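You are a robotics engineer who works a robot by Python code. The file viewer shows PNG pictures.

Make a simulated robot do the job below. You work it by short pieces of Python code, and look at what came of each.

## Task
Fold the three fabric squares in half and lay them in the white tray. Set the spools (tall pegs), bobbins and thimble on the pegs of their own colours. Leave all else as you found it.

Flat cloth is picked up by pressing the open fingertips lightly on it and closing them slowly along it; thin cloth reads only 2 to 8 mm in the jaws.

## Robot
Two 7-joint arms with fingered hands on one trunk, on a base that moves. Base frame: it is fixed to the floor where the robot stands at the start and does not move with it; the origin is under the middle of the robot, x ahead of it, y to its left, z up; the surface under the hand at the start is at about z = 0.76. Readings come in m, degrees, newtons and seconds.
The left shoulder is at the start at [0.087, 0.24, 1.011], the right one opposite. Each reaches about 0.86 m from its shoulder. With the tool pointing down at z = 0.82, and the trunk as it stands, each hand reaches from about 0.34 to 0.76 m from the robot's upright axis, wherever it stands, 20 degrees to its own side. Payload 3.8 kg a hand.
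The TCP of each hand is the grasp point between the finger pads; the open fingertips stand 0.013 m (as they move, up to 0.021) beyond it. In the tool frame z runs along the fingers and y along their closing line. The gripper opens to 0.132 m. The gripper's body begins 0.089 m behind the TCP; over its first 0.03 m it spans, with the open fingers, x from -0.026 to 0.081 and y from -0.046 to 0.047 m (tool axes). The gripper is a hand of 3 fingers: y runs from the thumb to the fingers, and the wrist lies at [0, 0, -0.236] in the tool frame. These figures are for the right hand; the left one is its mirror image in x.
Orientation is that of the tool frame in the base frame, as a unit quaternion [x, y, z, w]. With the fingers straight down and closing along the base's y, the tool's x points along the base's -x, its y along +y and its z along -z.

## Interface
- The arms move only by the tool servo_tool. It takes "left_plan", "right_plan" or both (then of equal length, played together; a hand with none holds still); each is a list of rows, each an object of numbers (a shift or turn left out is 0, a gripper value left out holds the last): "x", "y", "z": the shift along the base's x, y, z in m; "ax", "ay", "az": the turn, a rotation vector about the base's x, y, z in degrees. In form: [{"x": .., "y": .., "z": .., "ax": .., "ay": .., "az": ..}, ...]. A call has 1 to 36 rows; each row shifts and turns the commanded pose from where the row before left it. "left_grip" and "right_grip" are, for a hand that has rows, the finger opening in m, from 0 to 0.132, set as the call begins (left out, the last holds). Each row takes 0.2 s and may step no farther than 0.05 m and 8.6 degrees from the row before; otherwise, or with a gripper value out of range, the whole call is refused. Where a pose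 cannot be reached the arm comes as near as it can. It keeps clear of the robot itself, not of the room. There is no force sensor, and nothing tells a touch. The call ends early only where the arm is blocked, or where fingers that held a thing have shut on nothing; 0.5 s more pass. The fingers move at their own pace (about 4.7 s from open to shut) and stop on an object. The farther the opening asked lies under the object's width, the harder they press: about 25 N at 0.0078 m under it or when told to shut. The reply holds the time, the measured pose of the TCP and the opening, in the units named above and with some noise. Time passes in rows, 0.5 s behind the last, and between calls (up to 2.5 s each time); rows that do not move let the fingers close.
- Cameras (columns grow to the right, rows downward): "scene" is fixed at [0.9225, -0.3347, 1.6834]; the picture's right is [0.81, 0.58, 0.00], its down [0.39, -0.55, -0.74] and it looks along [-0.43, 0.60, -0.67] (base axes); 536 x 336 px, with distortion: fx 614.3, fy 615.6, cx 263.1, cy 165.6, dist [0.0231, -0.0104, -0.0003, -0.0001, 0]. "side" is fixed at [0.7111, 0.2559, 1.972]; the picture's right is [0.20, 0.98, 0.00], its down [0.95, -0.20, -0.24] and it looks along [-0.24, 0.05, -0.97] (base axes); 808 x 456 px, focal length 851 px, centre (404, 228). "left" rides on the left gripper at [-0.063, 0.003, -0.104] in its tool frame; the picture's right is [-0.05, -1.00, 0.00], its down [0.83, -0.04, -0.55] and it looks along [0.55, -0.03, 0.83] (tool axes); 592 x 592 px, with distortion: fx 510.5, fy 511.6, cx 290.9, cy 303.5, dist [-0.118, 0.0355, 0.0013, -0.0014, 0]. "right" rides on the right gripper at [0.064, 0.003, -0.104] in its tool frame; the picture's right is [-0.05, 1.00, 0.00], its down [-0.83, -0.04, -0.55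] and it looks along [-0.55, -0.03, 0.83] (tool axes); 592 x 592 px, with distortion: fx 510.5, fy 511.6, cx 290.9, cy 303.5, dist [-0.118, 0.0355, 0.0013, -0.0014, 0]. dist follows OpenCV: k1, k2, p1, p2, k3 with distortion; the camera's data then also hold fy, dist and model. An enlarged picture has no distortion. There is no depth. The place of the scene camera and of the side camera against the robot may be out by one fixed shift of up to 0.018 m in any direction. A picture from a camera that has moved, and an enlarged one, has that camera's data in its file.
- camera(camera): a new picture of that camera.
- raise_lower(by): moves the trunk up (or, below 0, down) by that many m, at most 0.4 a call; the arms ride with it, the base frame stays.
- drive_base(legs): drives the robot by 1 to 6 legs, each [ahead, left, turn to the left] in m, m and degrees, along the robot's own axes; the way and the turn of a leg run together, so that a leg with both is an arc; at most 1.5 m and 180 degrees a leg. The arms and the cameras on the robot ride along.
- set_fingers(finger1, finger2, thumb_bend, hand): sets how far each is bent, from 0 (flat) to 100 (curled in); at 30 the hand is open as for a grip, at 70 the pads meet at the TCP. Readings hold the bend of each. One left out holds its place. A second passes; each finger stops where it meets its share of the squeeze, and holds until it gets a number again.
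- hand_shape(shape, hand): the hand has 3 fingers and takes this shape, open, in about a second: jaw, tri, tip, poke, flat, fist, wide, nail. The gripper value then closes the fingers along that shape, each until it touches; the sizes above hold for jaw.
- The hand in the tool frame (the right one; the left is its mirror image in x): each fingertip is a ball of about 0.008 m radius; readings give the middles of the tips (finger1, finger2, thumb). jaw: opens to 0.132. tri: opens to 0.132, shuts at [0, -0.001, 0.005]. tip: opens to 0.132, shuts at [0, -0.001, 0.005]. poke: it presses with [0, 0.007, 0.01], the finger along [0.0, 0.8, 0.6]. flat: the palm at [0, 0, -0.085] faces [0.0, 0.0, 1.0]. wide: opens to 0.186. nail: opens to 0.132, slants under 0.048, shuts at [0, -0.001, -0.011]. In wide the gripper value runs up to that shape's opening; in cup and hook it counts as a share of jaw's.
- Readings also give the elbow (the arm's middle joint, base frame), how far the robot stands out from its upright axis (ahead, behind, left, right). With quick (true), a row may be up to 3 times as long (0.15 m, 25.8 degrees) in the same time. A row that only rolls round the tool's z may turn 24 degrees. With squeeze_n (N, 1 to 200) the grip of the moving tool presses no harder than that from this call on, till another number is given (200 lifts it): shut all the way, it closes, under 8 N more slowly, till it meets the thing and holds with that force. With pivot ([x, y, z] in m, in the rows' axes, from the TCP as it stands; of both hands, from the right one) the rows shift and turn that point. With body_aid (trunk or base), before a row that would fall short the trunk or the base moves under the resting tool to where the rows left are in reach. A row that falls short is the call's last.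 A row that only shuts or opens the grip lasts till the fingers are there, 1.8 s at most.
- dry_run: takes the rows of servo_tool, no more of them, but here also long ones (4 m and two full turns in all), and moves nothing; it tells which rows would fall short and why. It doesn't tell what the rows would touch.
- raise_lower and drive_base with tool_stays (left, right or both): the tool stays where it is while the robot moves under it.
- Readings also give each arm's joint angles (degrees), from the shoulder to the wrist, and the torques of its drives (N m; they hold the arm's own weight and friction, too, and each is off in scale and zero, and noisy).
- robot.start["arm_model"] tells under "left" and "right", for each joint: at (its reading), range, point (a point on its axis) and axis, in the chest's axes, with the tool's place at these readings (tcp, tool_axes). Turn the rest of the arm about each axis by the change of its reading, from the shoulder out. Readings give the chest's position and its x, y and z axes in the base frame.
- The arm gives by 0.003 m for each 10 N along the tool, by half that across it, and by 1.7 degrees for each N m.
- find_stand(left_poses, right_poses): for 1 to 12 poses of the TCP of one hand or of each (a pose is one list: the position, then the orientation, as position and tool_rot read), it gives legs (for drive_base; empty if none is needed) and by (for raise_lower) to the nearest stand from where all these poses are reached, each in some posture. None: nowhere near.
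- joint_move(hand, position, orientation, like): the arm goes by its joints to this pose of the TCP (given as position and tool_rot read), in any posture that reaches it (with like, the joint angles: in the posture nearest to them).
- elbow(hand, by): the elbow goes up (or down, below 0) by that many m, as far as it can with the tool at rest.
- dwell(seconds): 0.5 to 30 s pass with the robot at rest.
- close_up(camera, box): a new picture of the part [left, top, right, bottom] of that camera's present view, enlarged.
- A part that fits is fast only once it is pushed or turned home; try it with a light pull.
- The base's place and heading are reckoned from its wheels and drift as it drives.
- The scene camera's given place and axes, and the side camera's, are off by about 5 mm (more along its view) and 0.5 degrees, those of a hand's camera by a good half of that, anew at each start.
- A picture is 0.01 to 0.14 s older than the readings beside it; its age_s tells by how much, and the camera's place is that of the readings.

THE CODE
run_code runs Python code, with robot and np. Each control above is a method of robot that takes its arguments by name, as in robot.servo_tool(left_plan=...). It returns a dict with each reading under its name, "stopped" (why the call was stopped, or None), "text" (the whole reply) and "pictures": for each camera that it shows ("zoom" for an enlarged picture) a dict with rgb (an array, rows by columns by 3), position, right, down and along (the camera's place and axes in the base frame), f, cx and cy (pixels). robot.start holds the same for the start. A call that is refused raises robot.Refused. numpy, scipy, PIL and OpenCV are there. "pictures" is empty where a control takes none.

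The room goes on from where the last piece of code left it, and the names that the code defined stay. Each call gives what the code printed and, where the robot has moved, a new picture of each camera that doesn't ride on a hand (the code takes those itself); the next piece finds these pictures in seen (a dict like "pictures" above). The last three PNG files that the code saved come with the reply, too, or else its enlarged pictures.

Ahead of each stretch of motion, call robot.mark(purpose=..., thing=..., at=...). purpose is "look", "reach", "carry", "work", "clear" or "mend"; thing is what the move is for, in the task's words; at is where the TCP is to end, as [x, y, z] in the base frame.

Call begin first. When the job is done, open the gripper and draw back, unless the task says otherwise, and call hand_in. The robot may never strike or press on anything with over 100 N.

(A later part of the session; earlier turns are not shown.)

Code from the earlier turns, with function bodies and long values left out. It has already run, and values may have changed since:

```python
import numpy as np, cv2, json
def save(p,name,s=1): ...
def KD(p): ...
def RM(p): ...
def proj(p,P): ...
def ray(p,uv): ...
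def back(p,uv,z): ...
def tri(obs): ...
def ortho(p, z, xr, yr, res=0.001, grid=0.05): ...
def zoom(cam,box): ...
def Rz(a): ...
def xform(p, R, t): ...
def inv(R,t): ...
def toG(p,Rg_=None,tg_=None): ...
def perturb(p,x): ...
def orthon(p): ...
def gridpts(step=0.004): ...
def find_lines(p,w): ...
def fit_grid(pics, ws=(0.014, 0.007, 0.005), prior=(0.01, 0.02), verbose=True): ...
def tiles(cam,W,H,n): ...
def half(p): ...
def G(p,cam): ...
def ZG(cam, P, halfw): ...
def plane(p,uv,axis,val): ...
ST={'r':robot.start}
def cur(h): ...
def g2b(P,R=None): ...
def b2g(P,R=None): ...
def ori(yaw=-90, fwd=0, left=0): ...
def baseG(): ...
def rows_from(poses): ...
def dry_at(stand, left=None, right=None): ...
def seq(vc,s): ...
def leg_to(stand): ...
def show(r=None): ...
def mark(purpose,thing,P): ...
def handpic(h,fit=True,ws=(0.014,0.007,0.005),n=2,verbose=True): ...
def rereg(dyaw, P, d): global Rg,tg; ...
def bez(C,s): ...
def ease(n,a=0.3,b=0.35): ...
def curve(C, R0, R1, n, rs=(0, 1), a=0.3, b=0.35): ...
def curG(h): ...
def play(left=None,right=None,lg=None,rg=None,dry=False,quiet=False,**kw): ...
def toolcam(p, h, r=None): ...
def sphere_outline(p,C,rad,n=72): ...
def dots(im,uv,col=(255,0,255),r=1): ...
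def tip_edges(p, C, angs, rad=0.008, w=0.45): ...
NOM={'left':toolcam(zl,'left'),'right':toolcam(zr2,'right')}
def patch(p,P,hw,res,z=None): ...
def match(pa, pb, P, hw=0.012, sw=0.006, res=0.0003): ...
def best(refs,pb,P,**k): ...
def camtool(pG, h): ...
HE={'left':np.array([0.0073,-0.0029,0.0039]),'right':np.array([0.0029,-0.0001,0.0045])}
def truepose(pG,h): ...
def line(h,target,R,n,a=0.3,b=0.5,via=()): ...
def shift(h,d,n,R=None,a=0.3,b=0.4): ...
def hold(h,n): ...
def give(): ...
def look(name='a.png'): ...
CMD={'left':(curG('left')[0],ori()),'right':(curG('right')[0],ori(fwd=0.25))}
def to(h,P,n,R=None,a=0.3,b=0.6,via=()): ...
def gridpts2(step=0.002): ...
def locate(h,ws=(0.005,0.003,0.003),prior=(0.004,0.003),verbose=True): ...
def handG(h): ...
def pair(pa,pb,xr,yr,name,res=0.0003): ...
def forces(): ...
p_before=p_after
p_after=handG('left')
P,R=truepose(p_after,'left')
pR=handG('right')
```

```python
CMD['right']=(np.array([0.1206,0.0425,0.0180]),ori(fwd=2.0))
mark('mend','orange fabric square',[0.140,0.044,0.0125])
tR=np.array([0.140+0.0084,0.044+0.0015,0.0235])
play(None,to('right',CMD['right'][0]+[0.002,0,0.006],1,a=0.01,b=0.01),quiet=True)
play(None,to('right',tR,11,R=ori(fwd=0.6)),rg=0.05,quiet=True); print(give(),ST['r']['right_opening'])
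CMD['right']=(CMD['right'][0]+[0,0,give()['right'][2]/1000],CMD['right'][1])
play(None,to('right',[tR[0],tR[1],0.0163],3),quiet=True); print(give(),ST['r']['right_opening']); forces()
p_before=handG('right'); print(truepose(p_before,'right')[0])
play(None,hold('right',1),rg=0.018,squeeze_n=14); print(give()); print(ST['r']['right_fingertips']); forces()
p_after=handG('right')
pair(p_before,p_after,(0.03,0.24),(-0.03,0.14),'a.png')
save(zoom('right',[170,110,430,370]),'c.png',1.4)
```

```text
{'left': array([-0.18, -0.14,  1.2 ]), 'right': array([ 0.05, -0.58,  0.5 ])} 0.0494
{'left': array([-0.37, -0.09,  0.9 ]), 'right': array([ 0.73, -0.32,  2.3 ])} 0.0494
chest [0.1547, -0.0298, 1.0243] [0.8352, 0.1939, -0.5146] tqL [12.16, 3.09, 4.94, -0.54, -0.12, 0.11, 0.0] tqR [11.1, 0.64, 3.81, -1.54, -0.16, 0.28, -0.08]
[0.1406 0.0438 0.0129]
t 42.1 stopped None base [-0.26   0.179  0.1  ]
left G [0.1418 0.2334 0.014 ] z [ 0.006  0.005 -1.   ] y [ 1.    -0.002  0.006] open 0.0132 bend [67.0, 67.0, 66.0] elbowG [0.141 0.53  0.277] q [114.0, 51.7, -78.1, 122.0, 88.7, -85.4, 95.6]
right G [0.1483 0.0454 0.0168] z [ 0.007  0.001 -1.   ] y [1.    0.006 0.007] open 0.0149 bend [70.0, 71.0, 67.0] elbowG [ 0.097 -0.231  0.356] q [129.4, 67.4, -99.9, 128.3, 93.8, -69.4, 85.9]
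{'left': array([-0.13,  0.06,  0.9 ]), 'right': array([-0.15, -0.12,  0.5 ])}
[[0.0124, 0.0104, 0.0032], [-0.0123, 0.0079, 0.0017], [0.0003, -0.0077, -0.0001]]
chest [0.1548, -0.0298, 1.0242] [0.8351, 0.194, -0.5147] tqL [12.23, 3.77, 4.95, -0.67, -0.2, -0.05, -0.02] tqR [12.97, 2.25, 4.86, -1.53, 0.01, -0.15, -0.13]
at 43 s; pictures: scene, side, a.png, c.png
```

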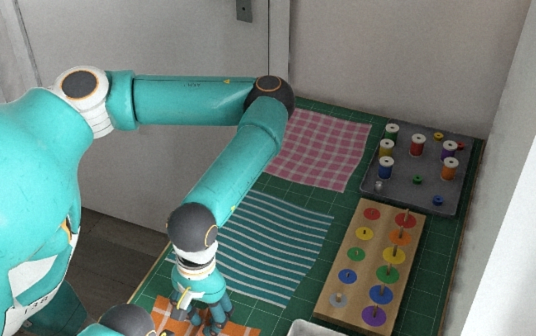

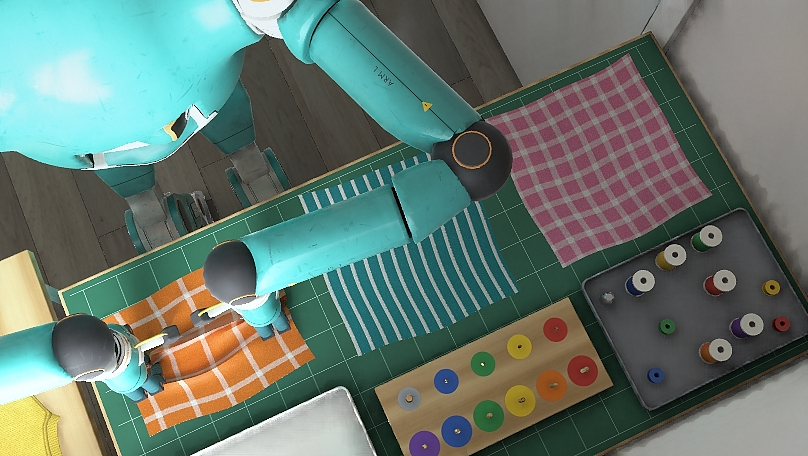

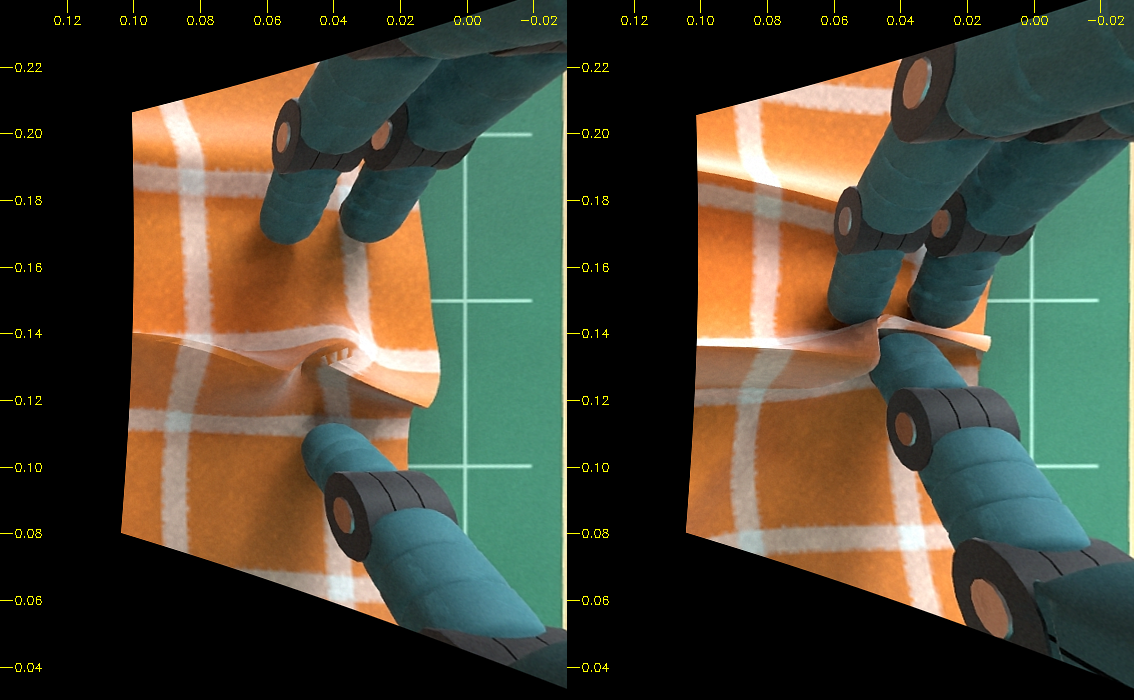

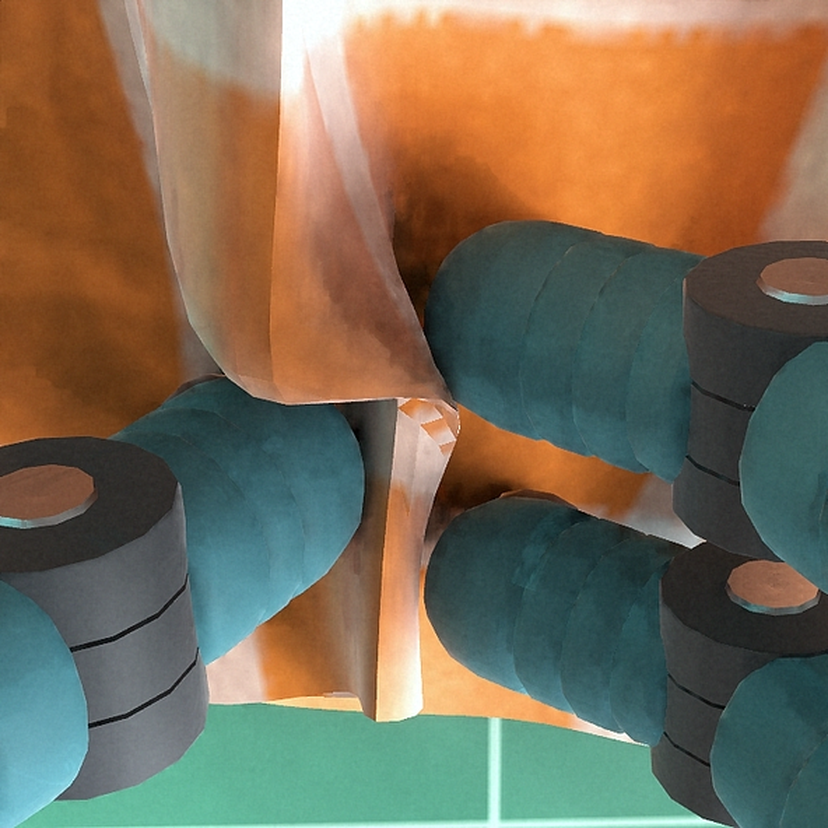

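```python
mark('work','orange fabric square',[0.137,0.139,0.016])
play(shift('left',[0,0,0.0015],5),shift('right',[0,0,0.0015],5),lg=0.002,rg=0.002,squeeze_n=8); print(give())
for h in ('left','right'): print(ST['r'][h+'_fingertips'])
def tips(name='a.png'):
    a=zoom('left',[170,130,430,390]); b=zoom('right',[170,110,430,370]); save(np.hstack([a['rgb'],b['rgb']]),name,1.3)
tips()
```

```text
t 44.5 stopped None base [-0.26   0.179  0.1  ]
left G [0.1422 0.2337 0.0144] z [ 0.007  0.008 -1.   ] y [ 1.    -0.     0.007] open 0.0091 bend [70.0, 70.0, 68.0] elbowG [0.141 0.53  0.277] q [114.0, 51.7, -78.1, 122.0, 88.6, -85.4, 95.6]
right G [0.1482 0.046  0.0184] z [ 0.007  0.001 -1.   ] y [1.    0.004 0.007] open 0.0072 bend [70.0, 71.0, 68.0] elbowG [ 0.097 -0.231  0.357] q [129.5, 67.4, -99.8, 128.3, 94.1, -69.6, 85.9]
{'left': array([ 0.25,  0.38, -0.2 ]), 'right': array([-0.21,  0.51,  0.6 ])}
[[-0.0119, 0.0084, 0.0037], [0.0116, 0.0089, 0.0034], [-0.0004, -0.0089, 0.0024]]
[[0.013, 0.0086, 0.0037], [-0.0122, 0.0069, 0.0036], [-0.0002, -0.0089, 0.0016]]
at 45 s; pictures: scene, side, a.png
```

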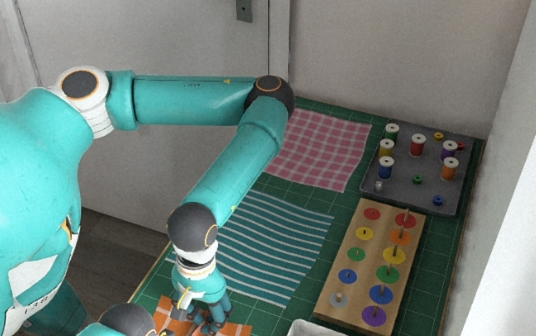

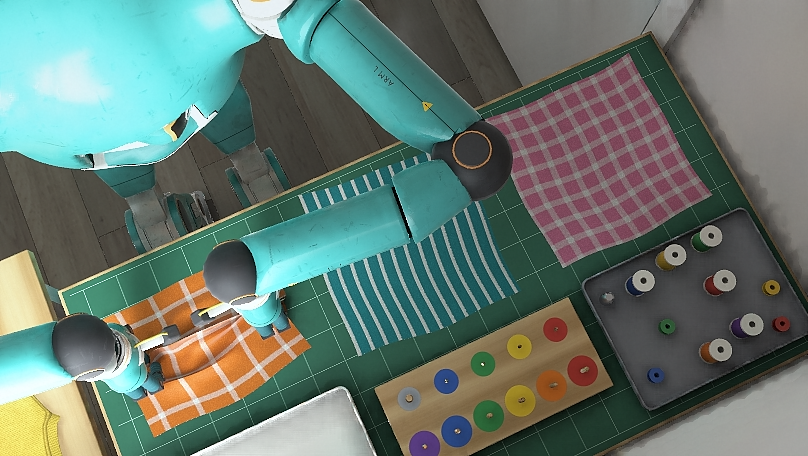

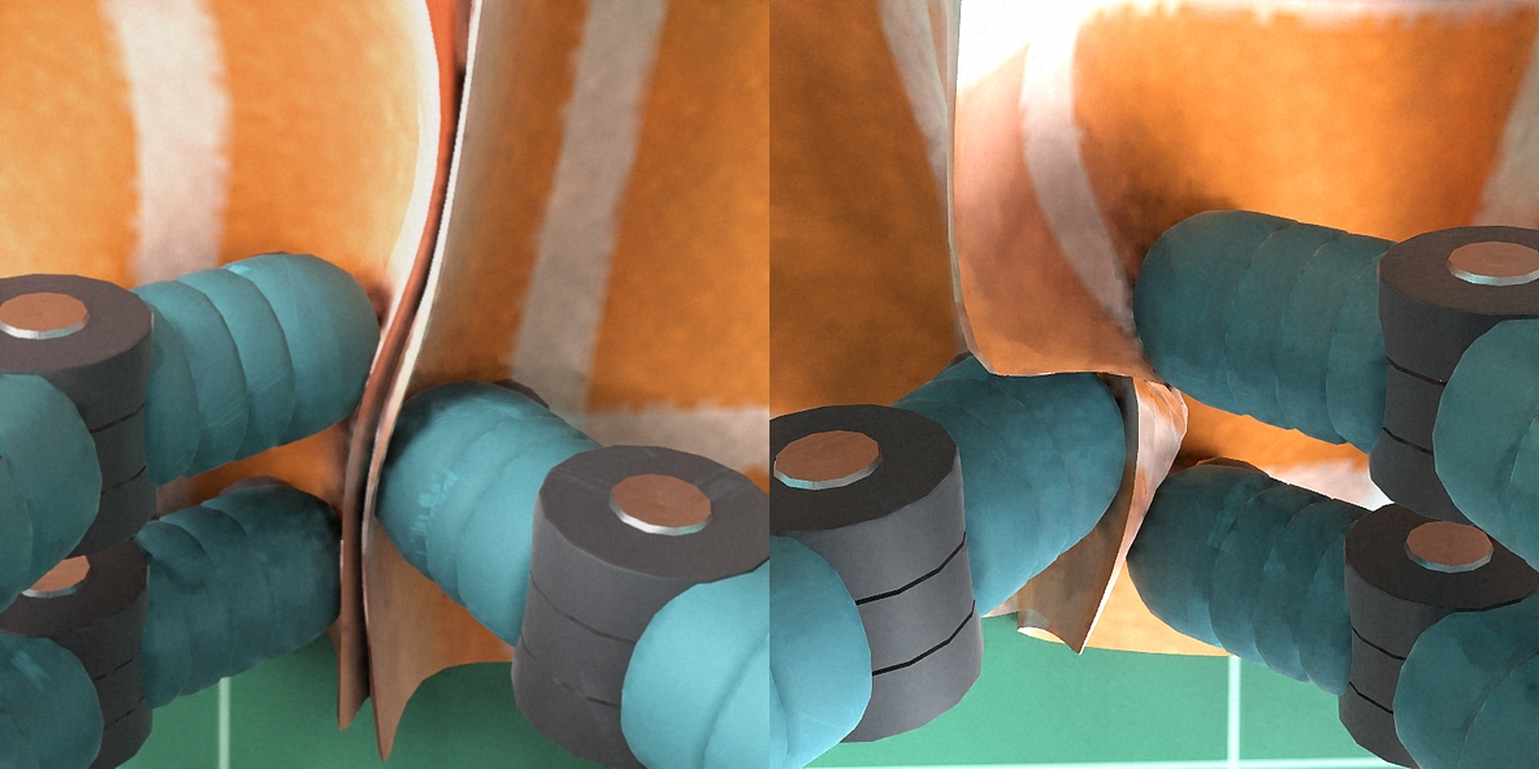

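```python
mark('work','orange fabric square',[0.137,0.139,0.06])
play(shift('left',[0.002,0,0.045],10,R=ori()),shift('right',[-0.003,0,0.045],10,R=ori(fwd=0.3))); print(give())
for h in ('left','right'): print(ST['r'][h+'_fingertips'])
_=look(); tips('b.png')
```

```text
t 46.9 stopped None base [-0.26   0.179  0.1  ]
left G [0.1441 0.2337 0.0594] z [ 0.002 -0.006 -1.   ] y [1.    0.001 0.002] open 0.0091 bend [70.0, 70.0, 68.0] elbowG [0.137 0.534 0.3  ] q [117.7, 53.5, -73.9, 121.7, 95.1, -88.4, 94.4]
right G [0.1458 0.045  0.0634] z [ 0.01  0.   -1.  ] y [1.    0.004 0.01 ] open 0.0058 bend [71.0, 71.0, 69.0] elbowG [ 0.085 -0.237  0.38 ] q [135.0, 70.0, -97.3, 128.9, 101.2, -73.2, 83.8]
{'left': array([ 0.22,  0.44, -0.2 ]), 'right': array([ 0.41, -0.48,  0.6 ])}
[[-0.0117, 0.008, 0.0038], [0.012, 0.0091, 0.003], [-0.0004, -0.0089, 0.0024]]
[[0.0122, 0.0073, 0.0034], [-0.0123, 0.007, 0.0034], [0.0004, -0.0075, 0.0018]]
at 47 s; pictures: scene, side, a.png, b.png
```

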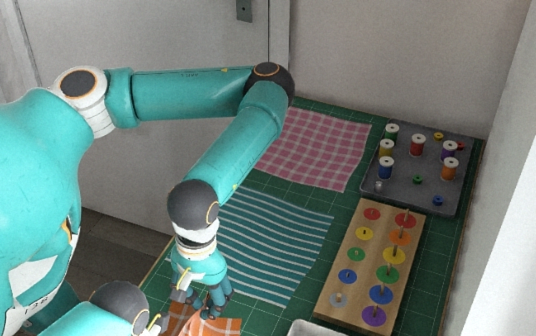

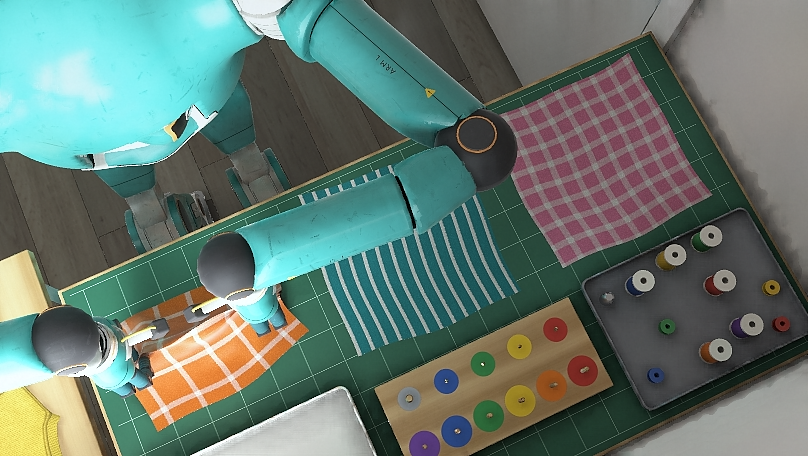

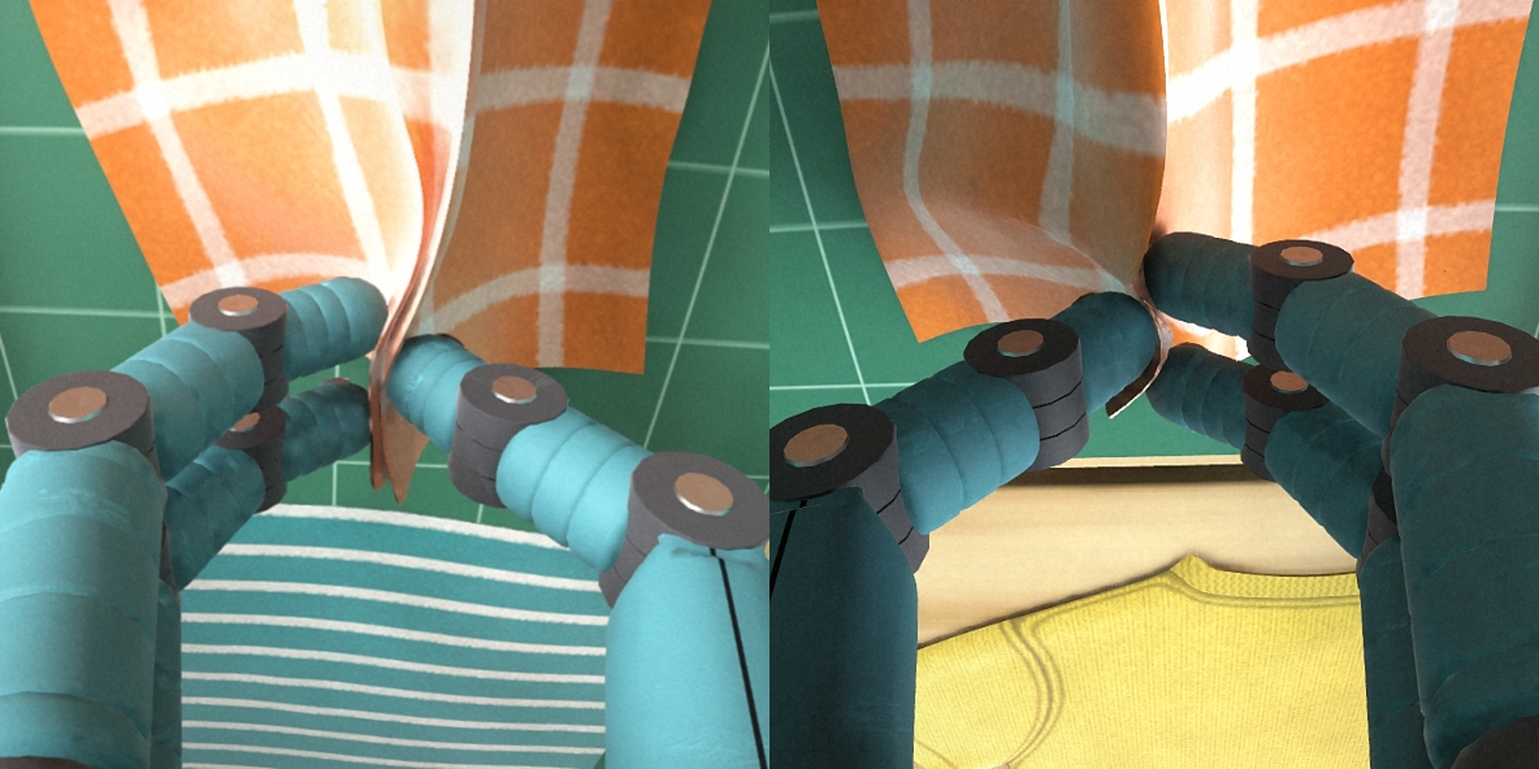

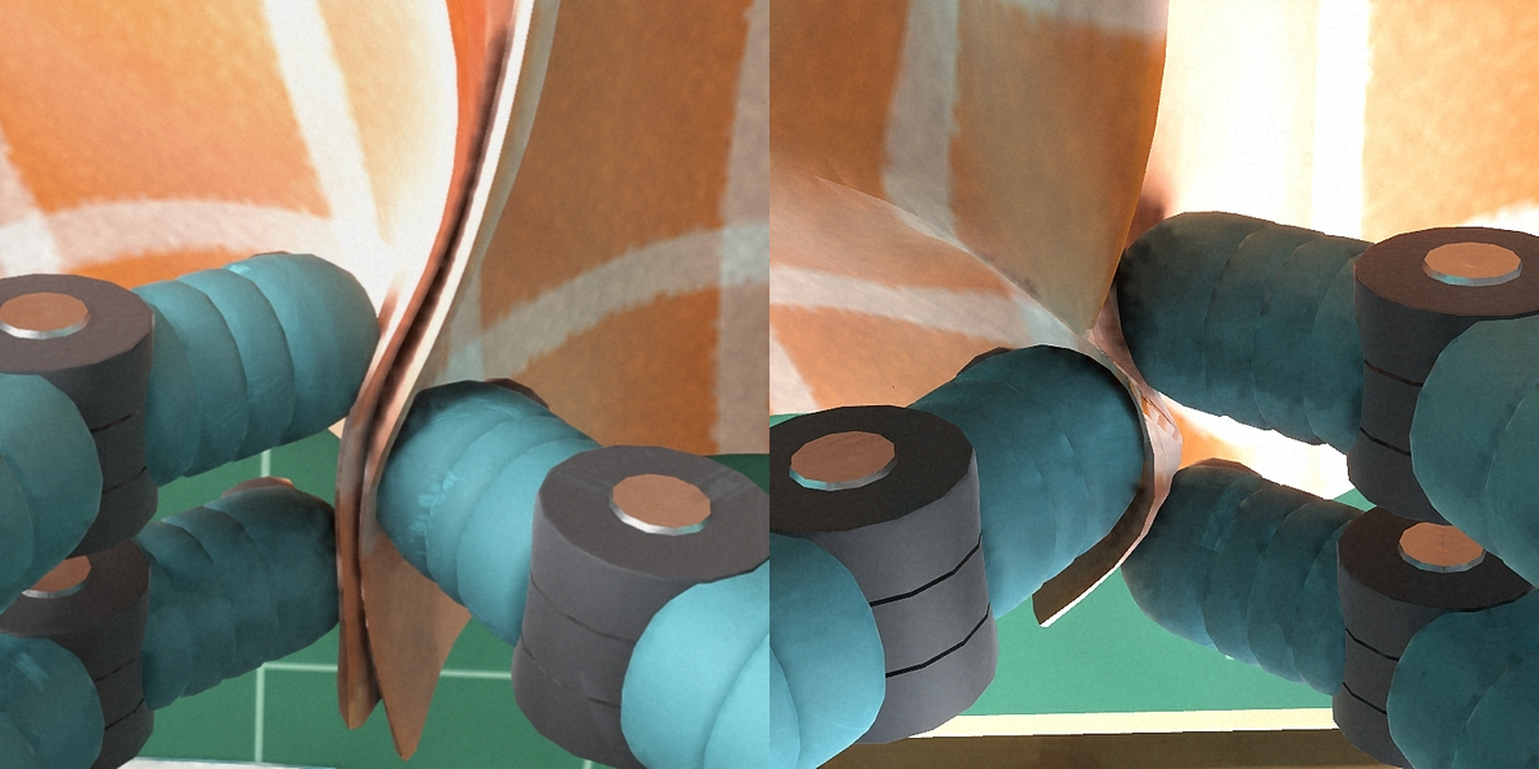

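```python
OFF={'left':np.array([-0.007,-0.001,-0.0008]),'right':np.array([-0.008,-0.0015,-0.0052])}
mark('carry','orange fabric square',[0.27,0.13,0.18])
A=line('left',[0.25,0.226,0.18],ori(fwd=10),15,a=0.3,b=0.4,via=[[0.137,0.233,0.15],[0.15,0.232,0.18]])
B=line('right',[0.25,0.036,0.18],ori(fwd=10),15,a=0.3,b=0.4,via=[[0.137,0.043,0.15],[0.15,0.042,0.18]])
play(A,B); print(give())
_=look(); tips('b.png')
save(ZG('side',[0.22,0.13,0.1],0.2),'c.png',1.5)
```

```text
t 50.4 stopped None base [-0.26   0.179  0.1  ]
left G [0.2577 0.2264 0.1811] z [ 0.173  0.    -0.985] y [0.985 0.001 0.173] open 0.0091 bend [70.0, 70.0, 68.0] elbowG [0.135 0.509 0.362] q [129.9, 51.7, -70.3, 100.1, 96.6, -96.6, 78.1]
right G [0.2578 0.0374 0.1854] z [ 0.175  0.002 -0.985] y [0.985 0.005 0.175] open 0.0058 bend [71.0, 71.0, 69.0] elbowG [ 0.076 -0.227  0.414] q [142.8, 69.3, -90.8, 107.7, 105.7, -84.3, 67.2]
{'left': array([ 0.68, -0.59,  0.3 ]), 'right': array([-0.23, -0.06,  0.2 ])}
at 51 s; pictures: scene, side, a.png, b.png, c.png
```

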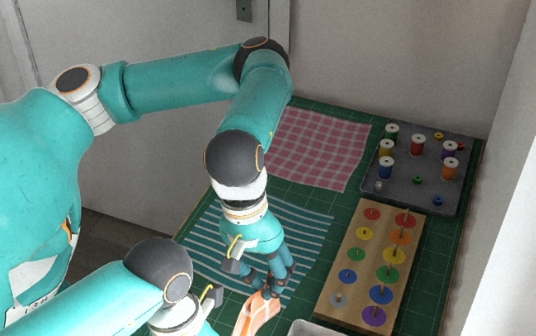

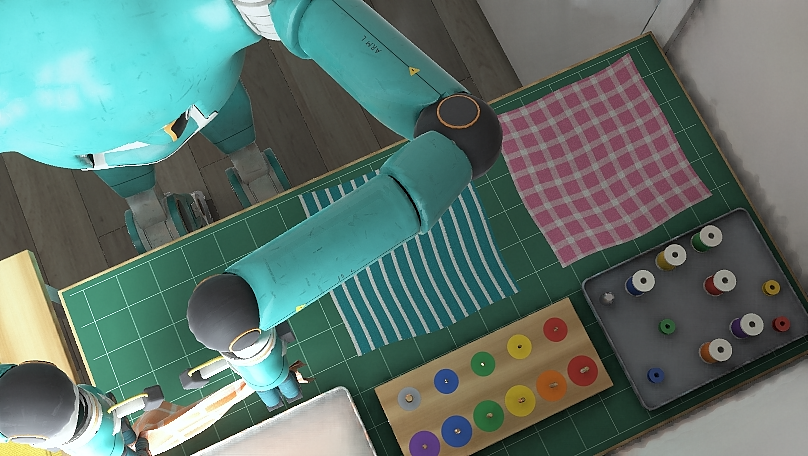

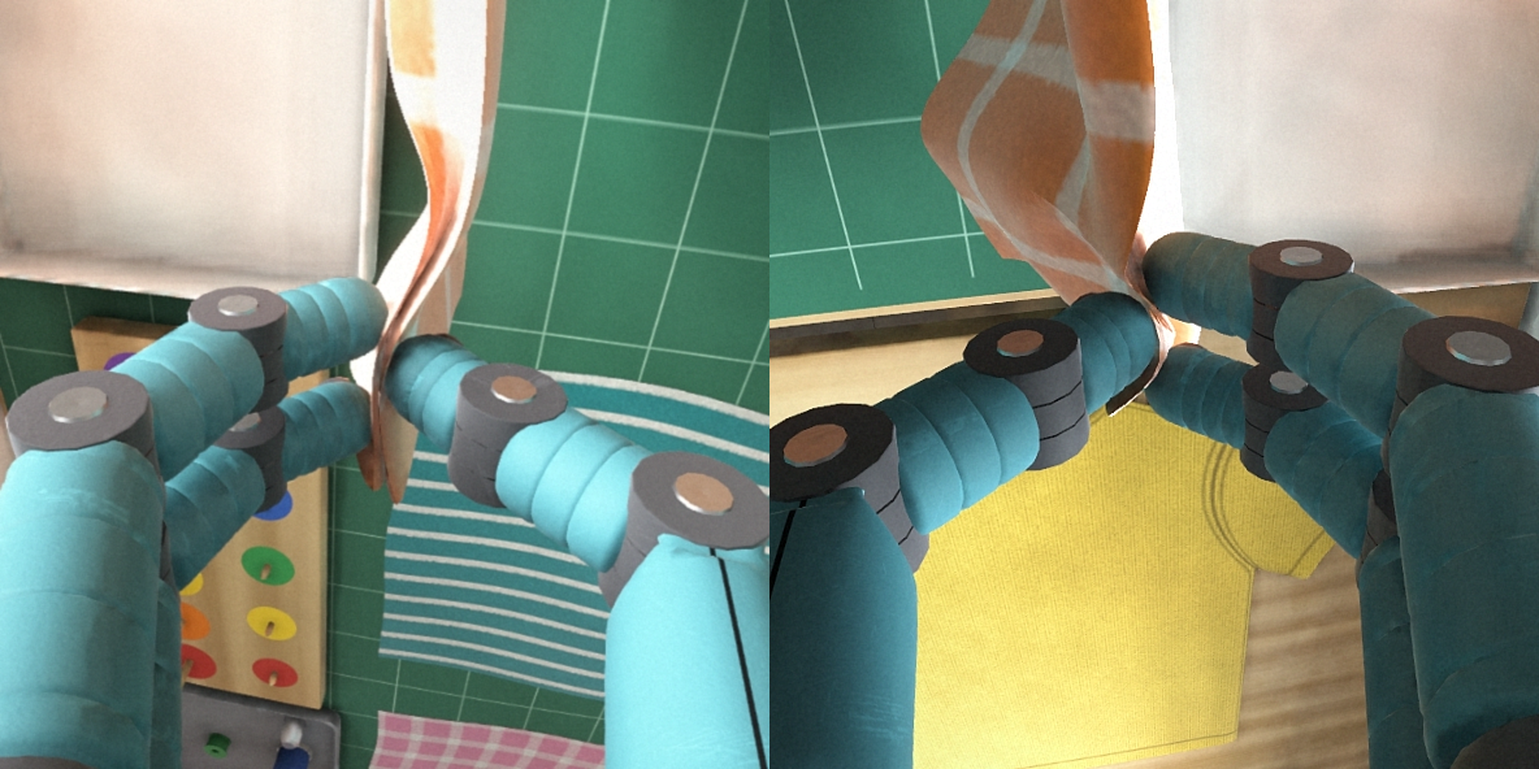

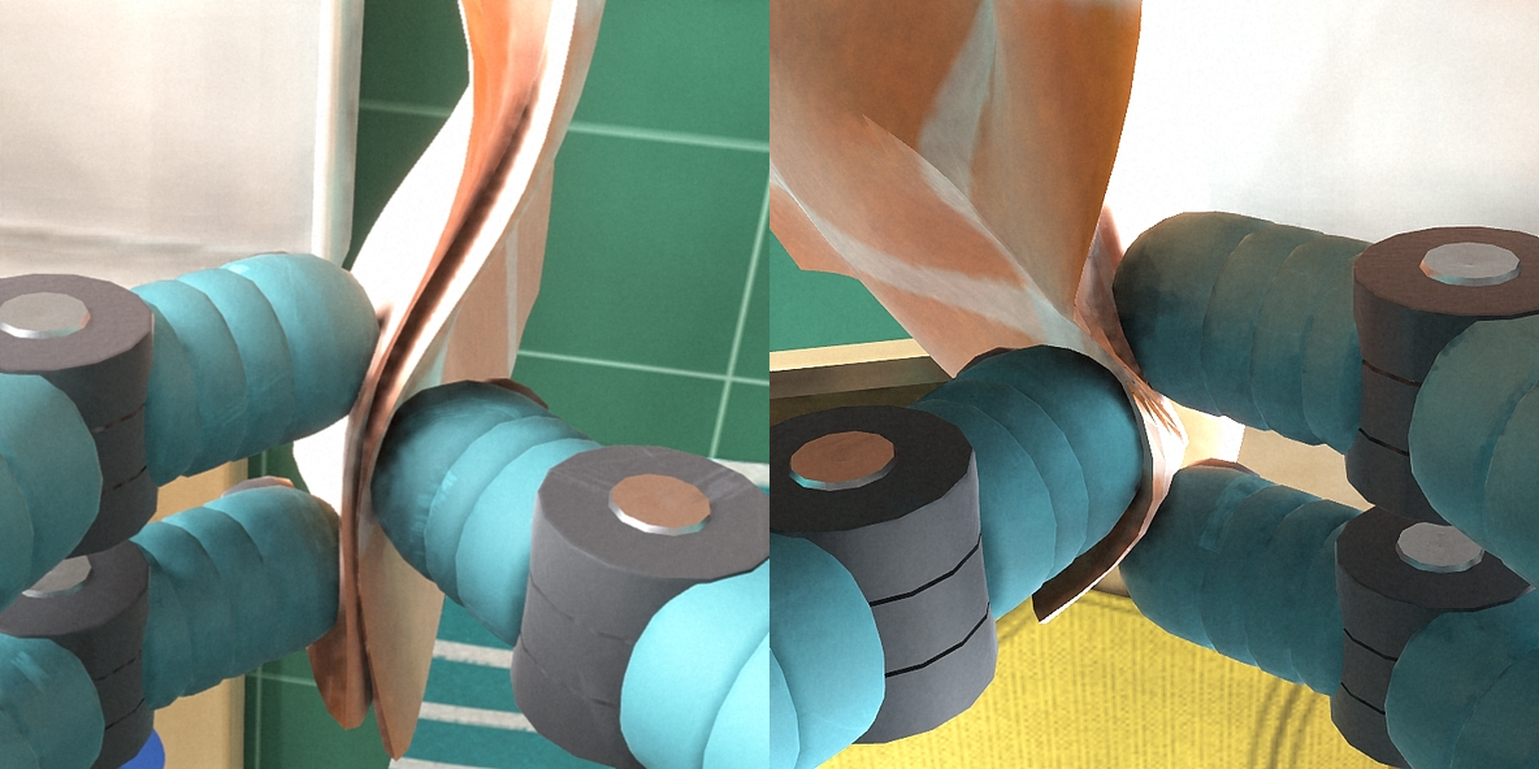

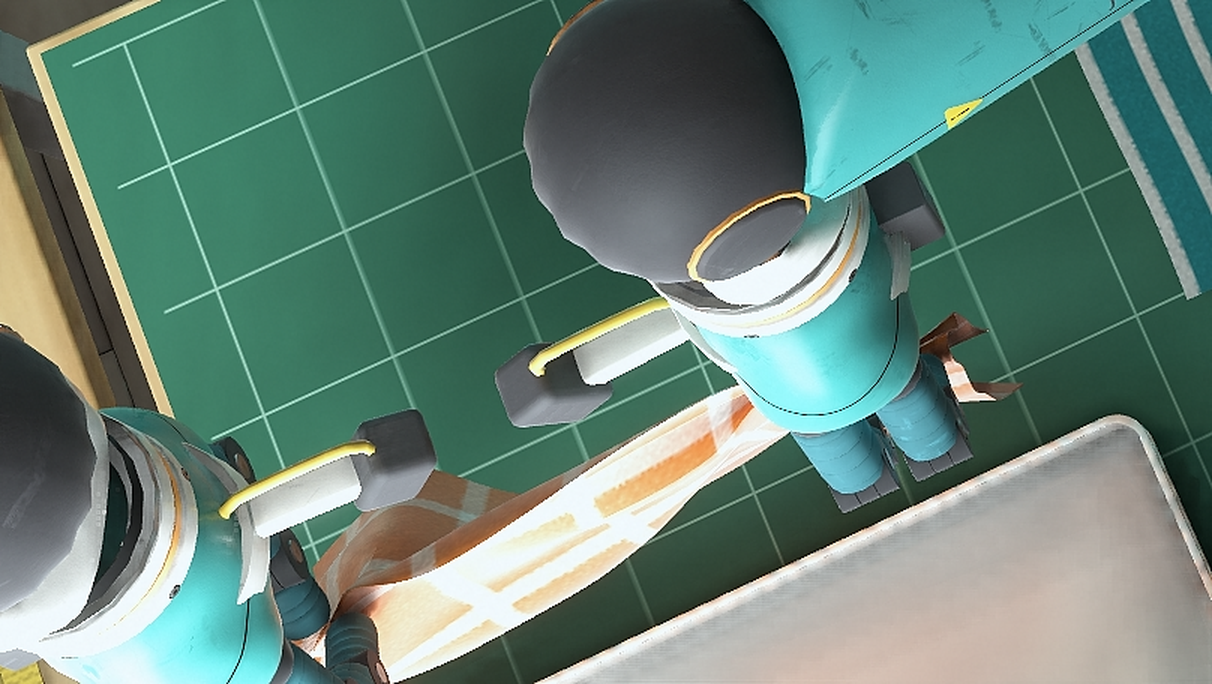

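```python
mark('carry','orange fabric square',[0.425,0.13,0.02])
def both(u,z,R,n,via=(),vc=0.131,s=0.096,a=0.3,b=0.4):
    return (line('left',[u,vc+s,z],R,n,a=a,b=b,via=[[p[0],vc+s,p[1]] for p in via]),line('right',[u,vc-s,z],R,n,a=a,b=b,via=[[p[0],vc-s,p[1]] for p in via]))
A,B=both(0.365,0.068,ori(fwd=12),13,via=[(0.275,0.11),(0.32,0.08)])
play(A,B); print(give())
_=look()
save(ZG('side',[0.3,0.17,0.03],0.2),'c.png',1.5)
```

```text
t 54.0 stopped None base [-0.26   0.179  0.1  ]
left G [0.3726 0.2281 0.0687] z [ 0.207 -0.005 -0.978] y [ 0.978 -0.001  0.207] open 0.0091 bend [70.0, 70.0, 68.0] elbowG [0.155 0.476 0.298] q [120.3, 43.1, -77.1, 77.9, 84.5, -83.9, 61.8]
right G [0.3734 0.0366 0.0735] z [ 0.214  0.003 -0.977] y [0.977 0.005 0.214] open 0.0058 bend [71.0, 71.0, 69.0] elbowG [ 0.125 -0.182  0.356] q [130.3, 57.6, -96.8, 86.2, 96.5, -71.3, 55.7]
{'left': array([ 0.6,  0.1, -0.1]), 'right': array([0.45, 0.1 , 0.3 ])}
at 54 s; pictures: scene, side, a.png, c.png
```

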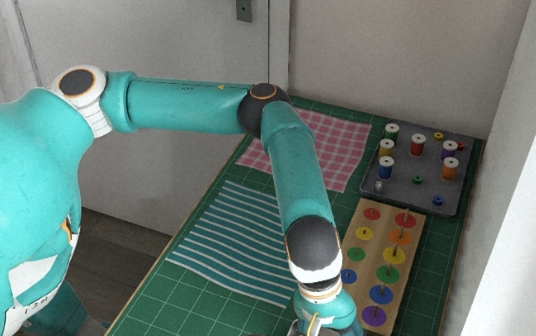

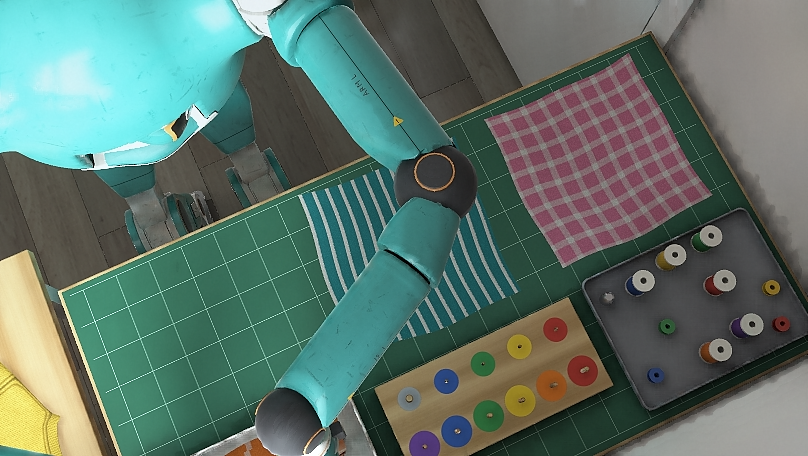

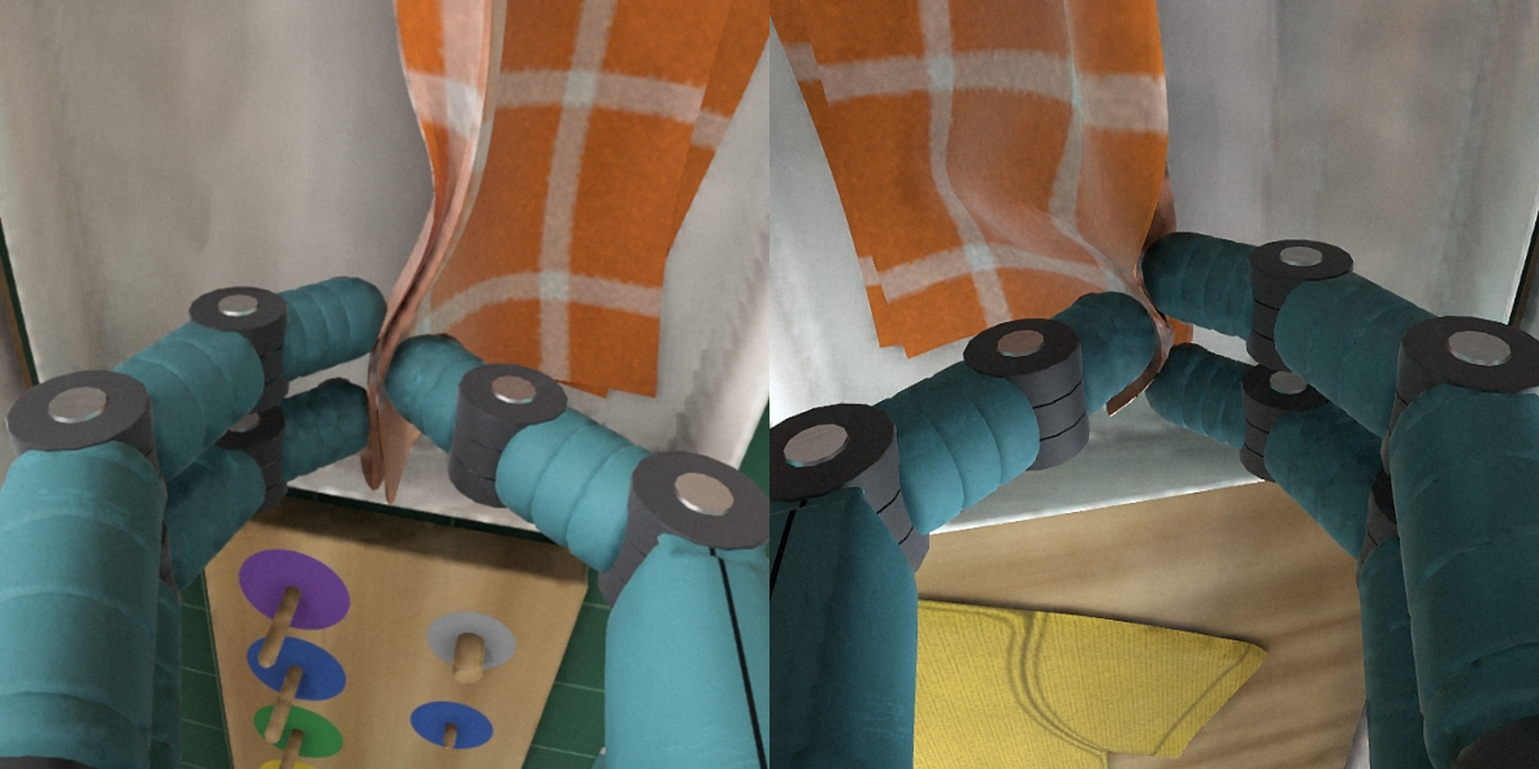

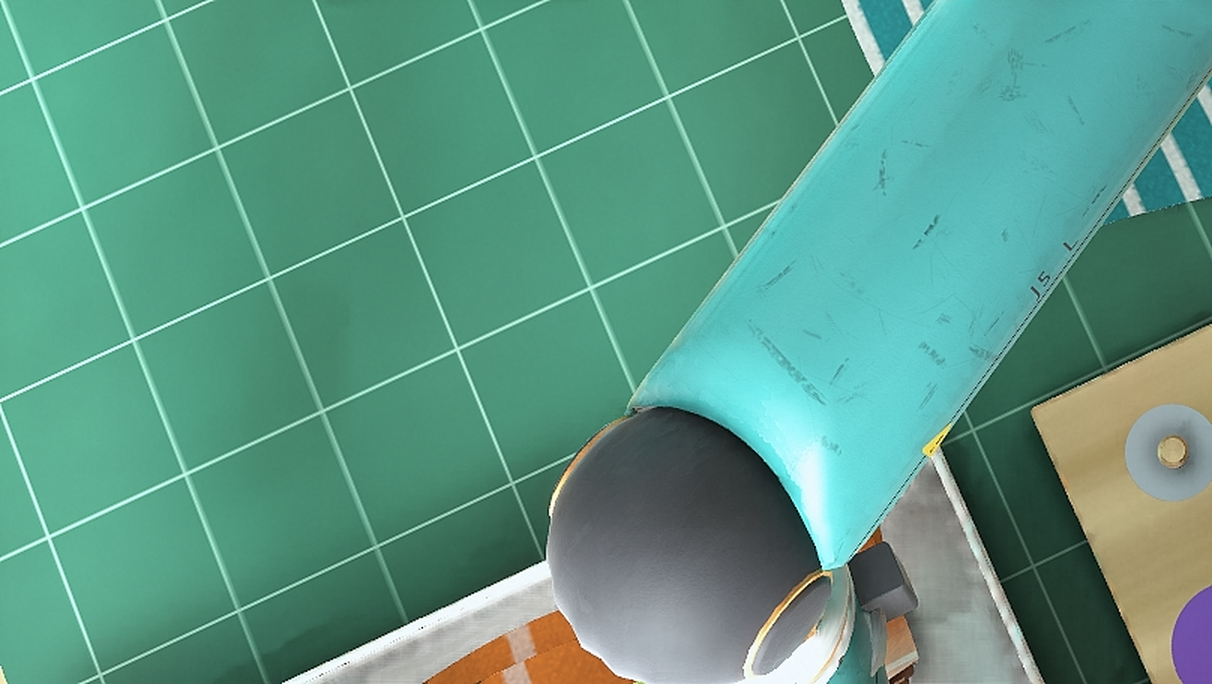

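```python
def handT(h,p=None):
    p=p or robot.camera(camera=h)['pictures'][h]
    # camera in G from the told pose, the hand's known offset and the camera's mount error
    P,R=curG(h); n=NOM[h]; Rm=R.as_matrix(); q=half(p)
    for k in ('right','down','along'): q[k]=Rm@n[k]
    q['position']=P+OFF[h]+Rm@(n['position']-HE[h]); return q
print(back(handT('left'),np.array([[655,397],[665,260],[700,100]])/1.3,0.004))
print(back(handT('right'),np.array([[880-770,347],[908-770,357],[820-770,80]])/1.3,0.004))
A,B=both(0.422,0.021,ori(fwd=15),9,via=[(0.395,0.048)],b=0.6)
play(A,B); print(give())
_=look()
```

```text
[[0.2976 0.2587 0.004 ]
 [0.306  0.2176 0.004 ]
 [0.308  0.1782 0.004 ]]
[[0.3025 0.0102 0.004 ]
 [0.3092 0.0058 0.004 ]
 [0.3057 0.0792 0.004 ]]
t 56.2 stopped None base [-0.26   0.179  0.1  ]
left G [0.4293 0.2276 0.0219] z [ 0.26  -0.006 -0.965] y [ 0.965 -0.002  0.26 ] open 0.0091 bend [70.0, 70.0, 68.0] elbowG [0.161 0.443 0.267] q [116.8, 36.1, -78.1, 62.5, 79.7, -77.1, 53.3]
right G [0.43   0.0365 0.0268] z [ 0.256  0.004 -0.967] y [0.967 0.006 0.256] open 0.0058 bend [71.0, 71.0, 69.0] elbowG [ 0.144 -0.152  0.317] q [124.0, 50.2, -96.2, 71.3, 93.7, -66.4, 48.7]
{'left': array([ 0.35, -0.38,  0.1 ]), 'right': array([-0.03, -0.02,  0.6 ])}
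at 56 s; pictures: scene, side, a.png
```

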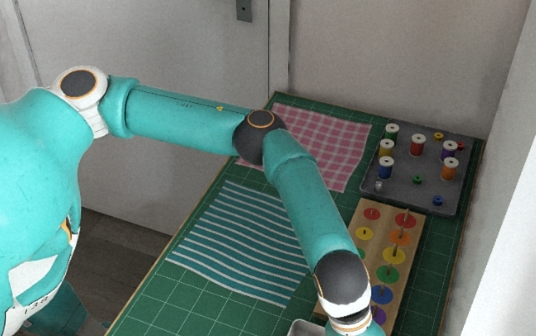

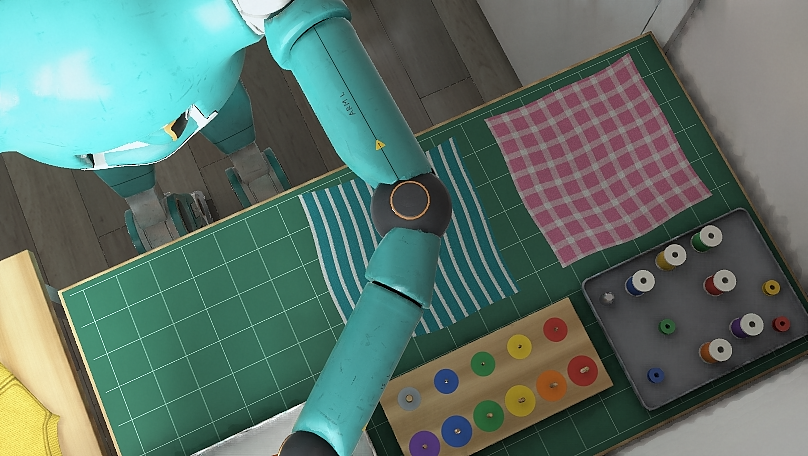

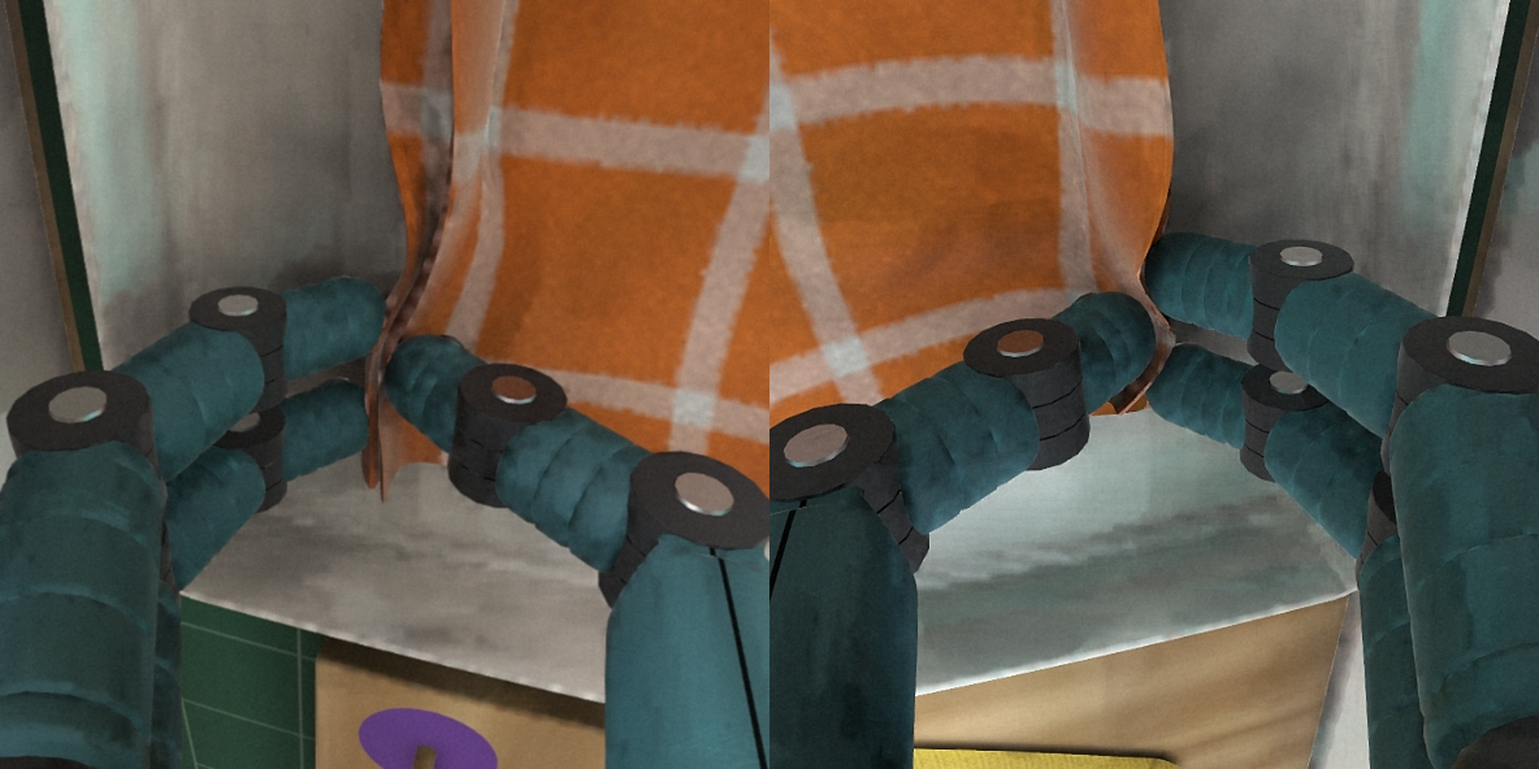

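```python
mark('clear','orange fabric square',[0.43,0.13,0.03])
play(shift('left',[0.006,0,0.001],4),shift('right',[0.006,0,0.001],4),lg=0.018,rg=0.018); print(give())
for h in ('left','right'): print(ST['r'][h+'_fingertips'])
_=look()
```

```text
t 57.5 stopped None base [-0.26   0.179  0.1  ]
left G [0.436  0.2277 0.025 ] z [ 0.26  -0.006 -0.965] y [ 0.965 -0.002  0.26 ] open 0.0191 bend [65.0, 65.0, 64.0] elbowG [0.161 0.438 0.268] q [117.1, 35.1, -77.8, 59.7, 79.9, -77.2, 51.5]
right G [0.4356 0.0365 0.0292] z [ 0.253  0.004 -0.967] y [0.967 0.004 0.253] open 0.0198 bend [65.0, 65.0, 63.0] elbowG [ 0.146 -0.147  0.314] q [123.8, 49.4, -95.7, 69.1, 94.2, -66.8, 47.2]
{'left': array([ 1.04, -0.28,  2.2 ]), 'right': array([-0.38,  0.01,  2.  ])}
[[-0.0116, 0.0178, 0.005], [0.0119, 0.0179, 0.0053], [0.0004, -0.018, 0.0036]]
[[0.0117, 0.0168, 0.0054], [-0.0119, 0.0162, 0.0046], [0.0001, -0.0178, 0.0031]]
at 57 s; pictures: scene, side, a.png
```

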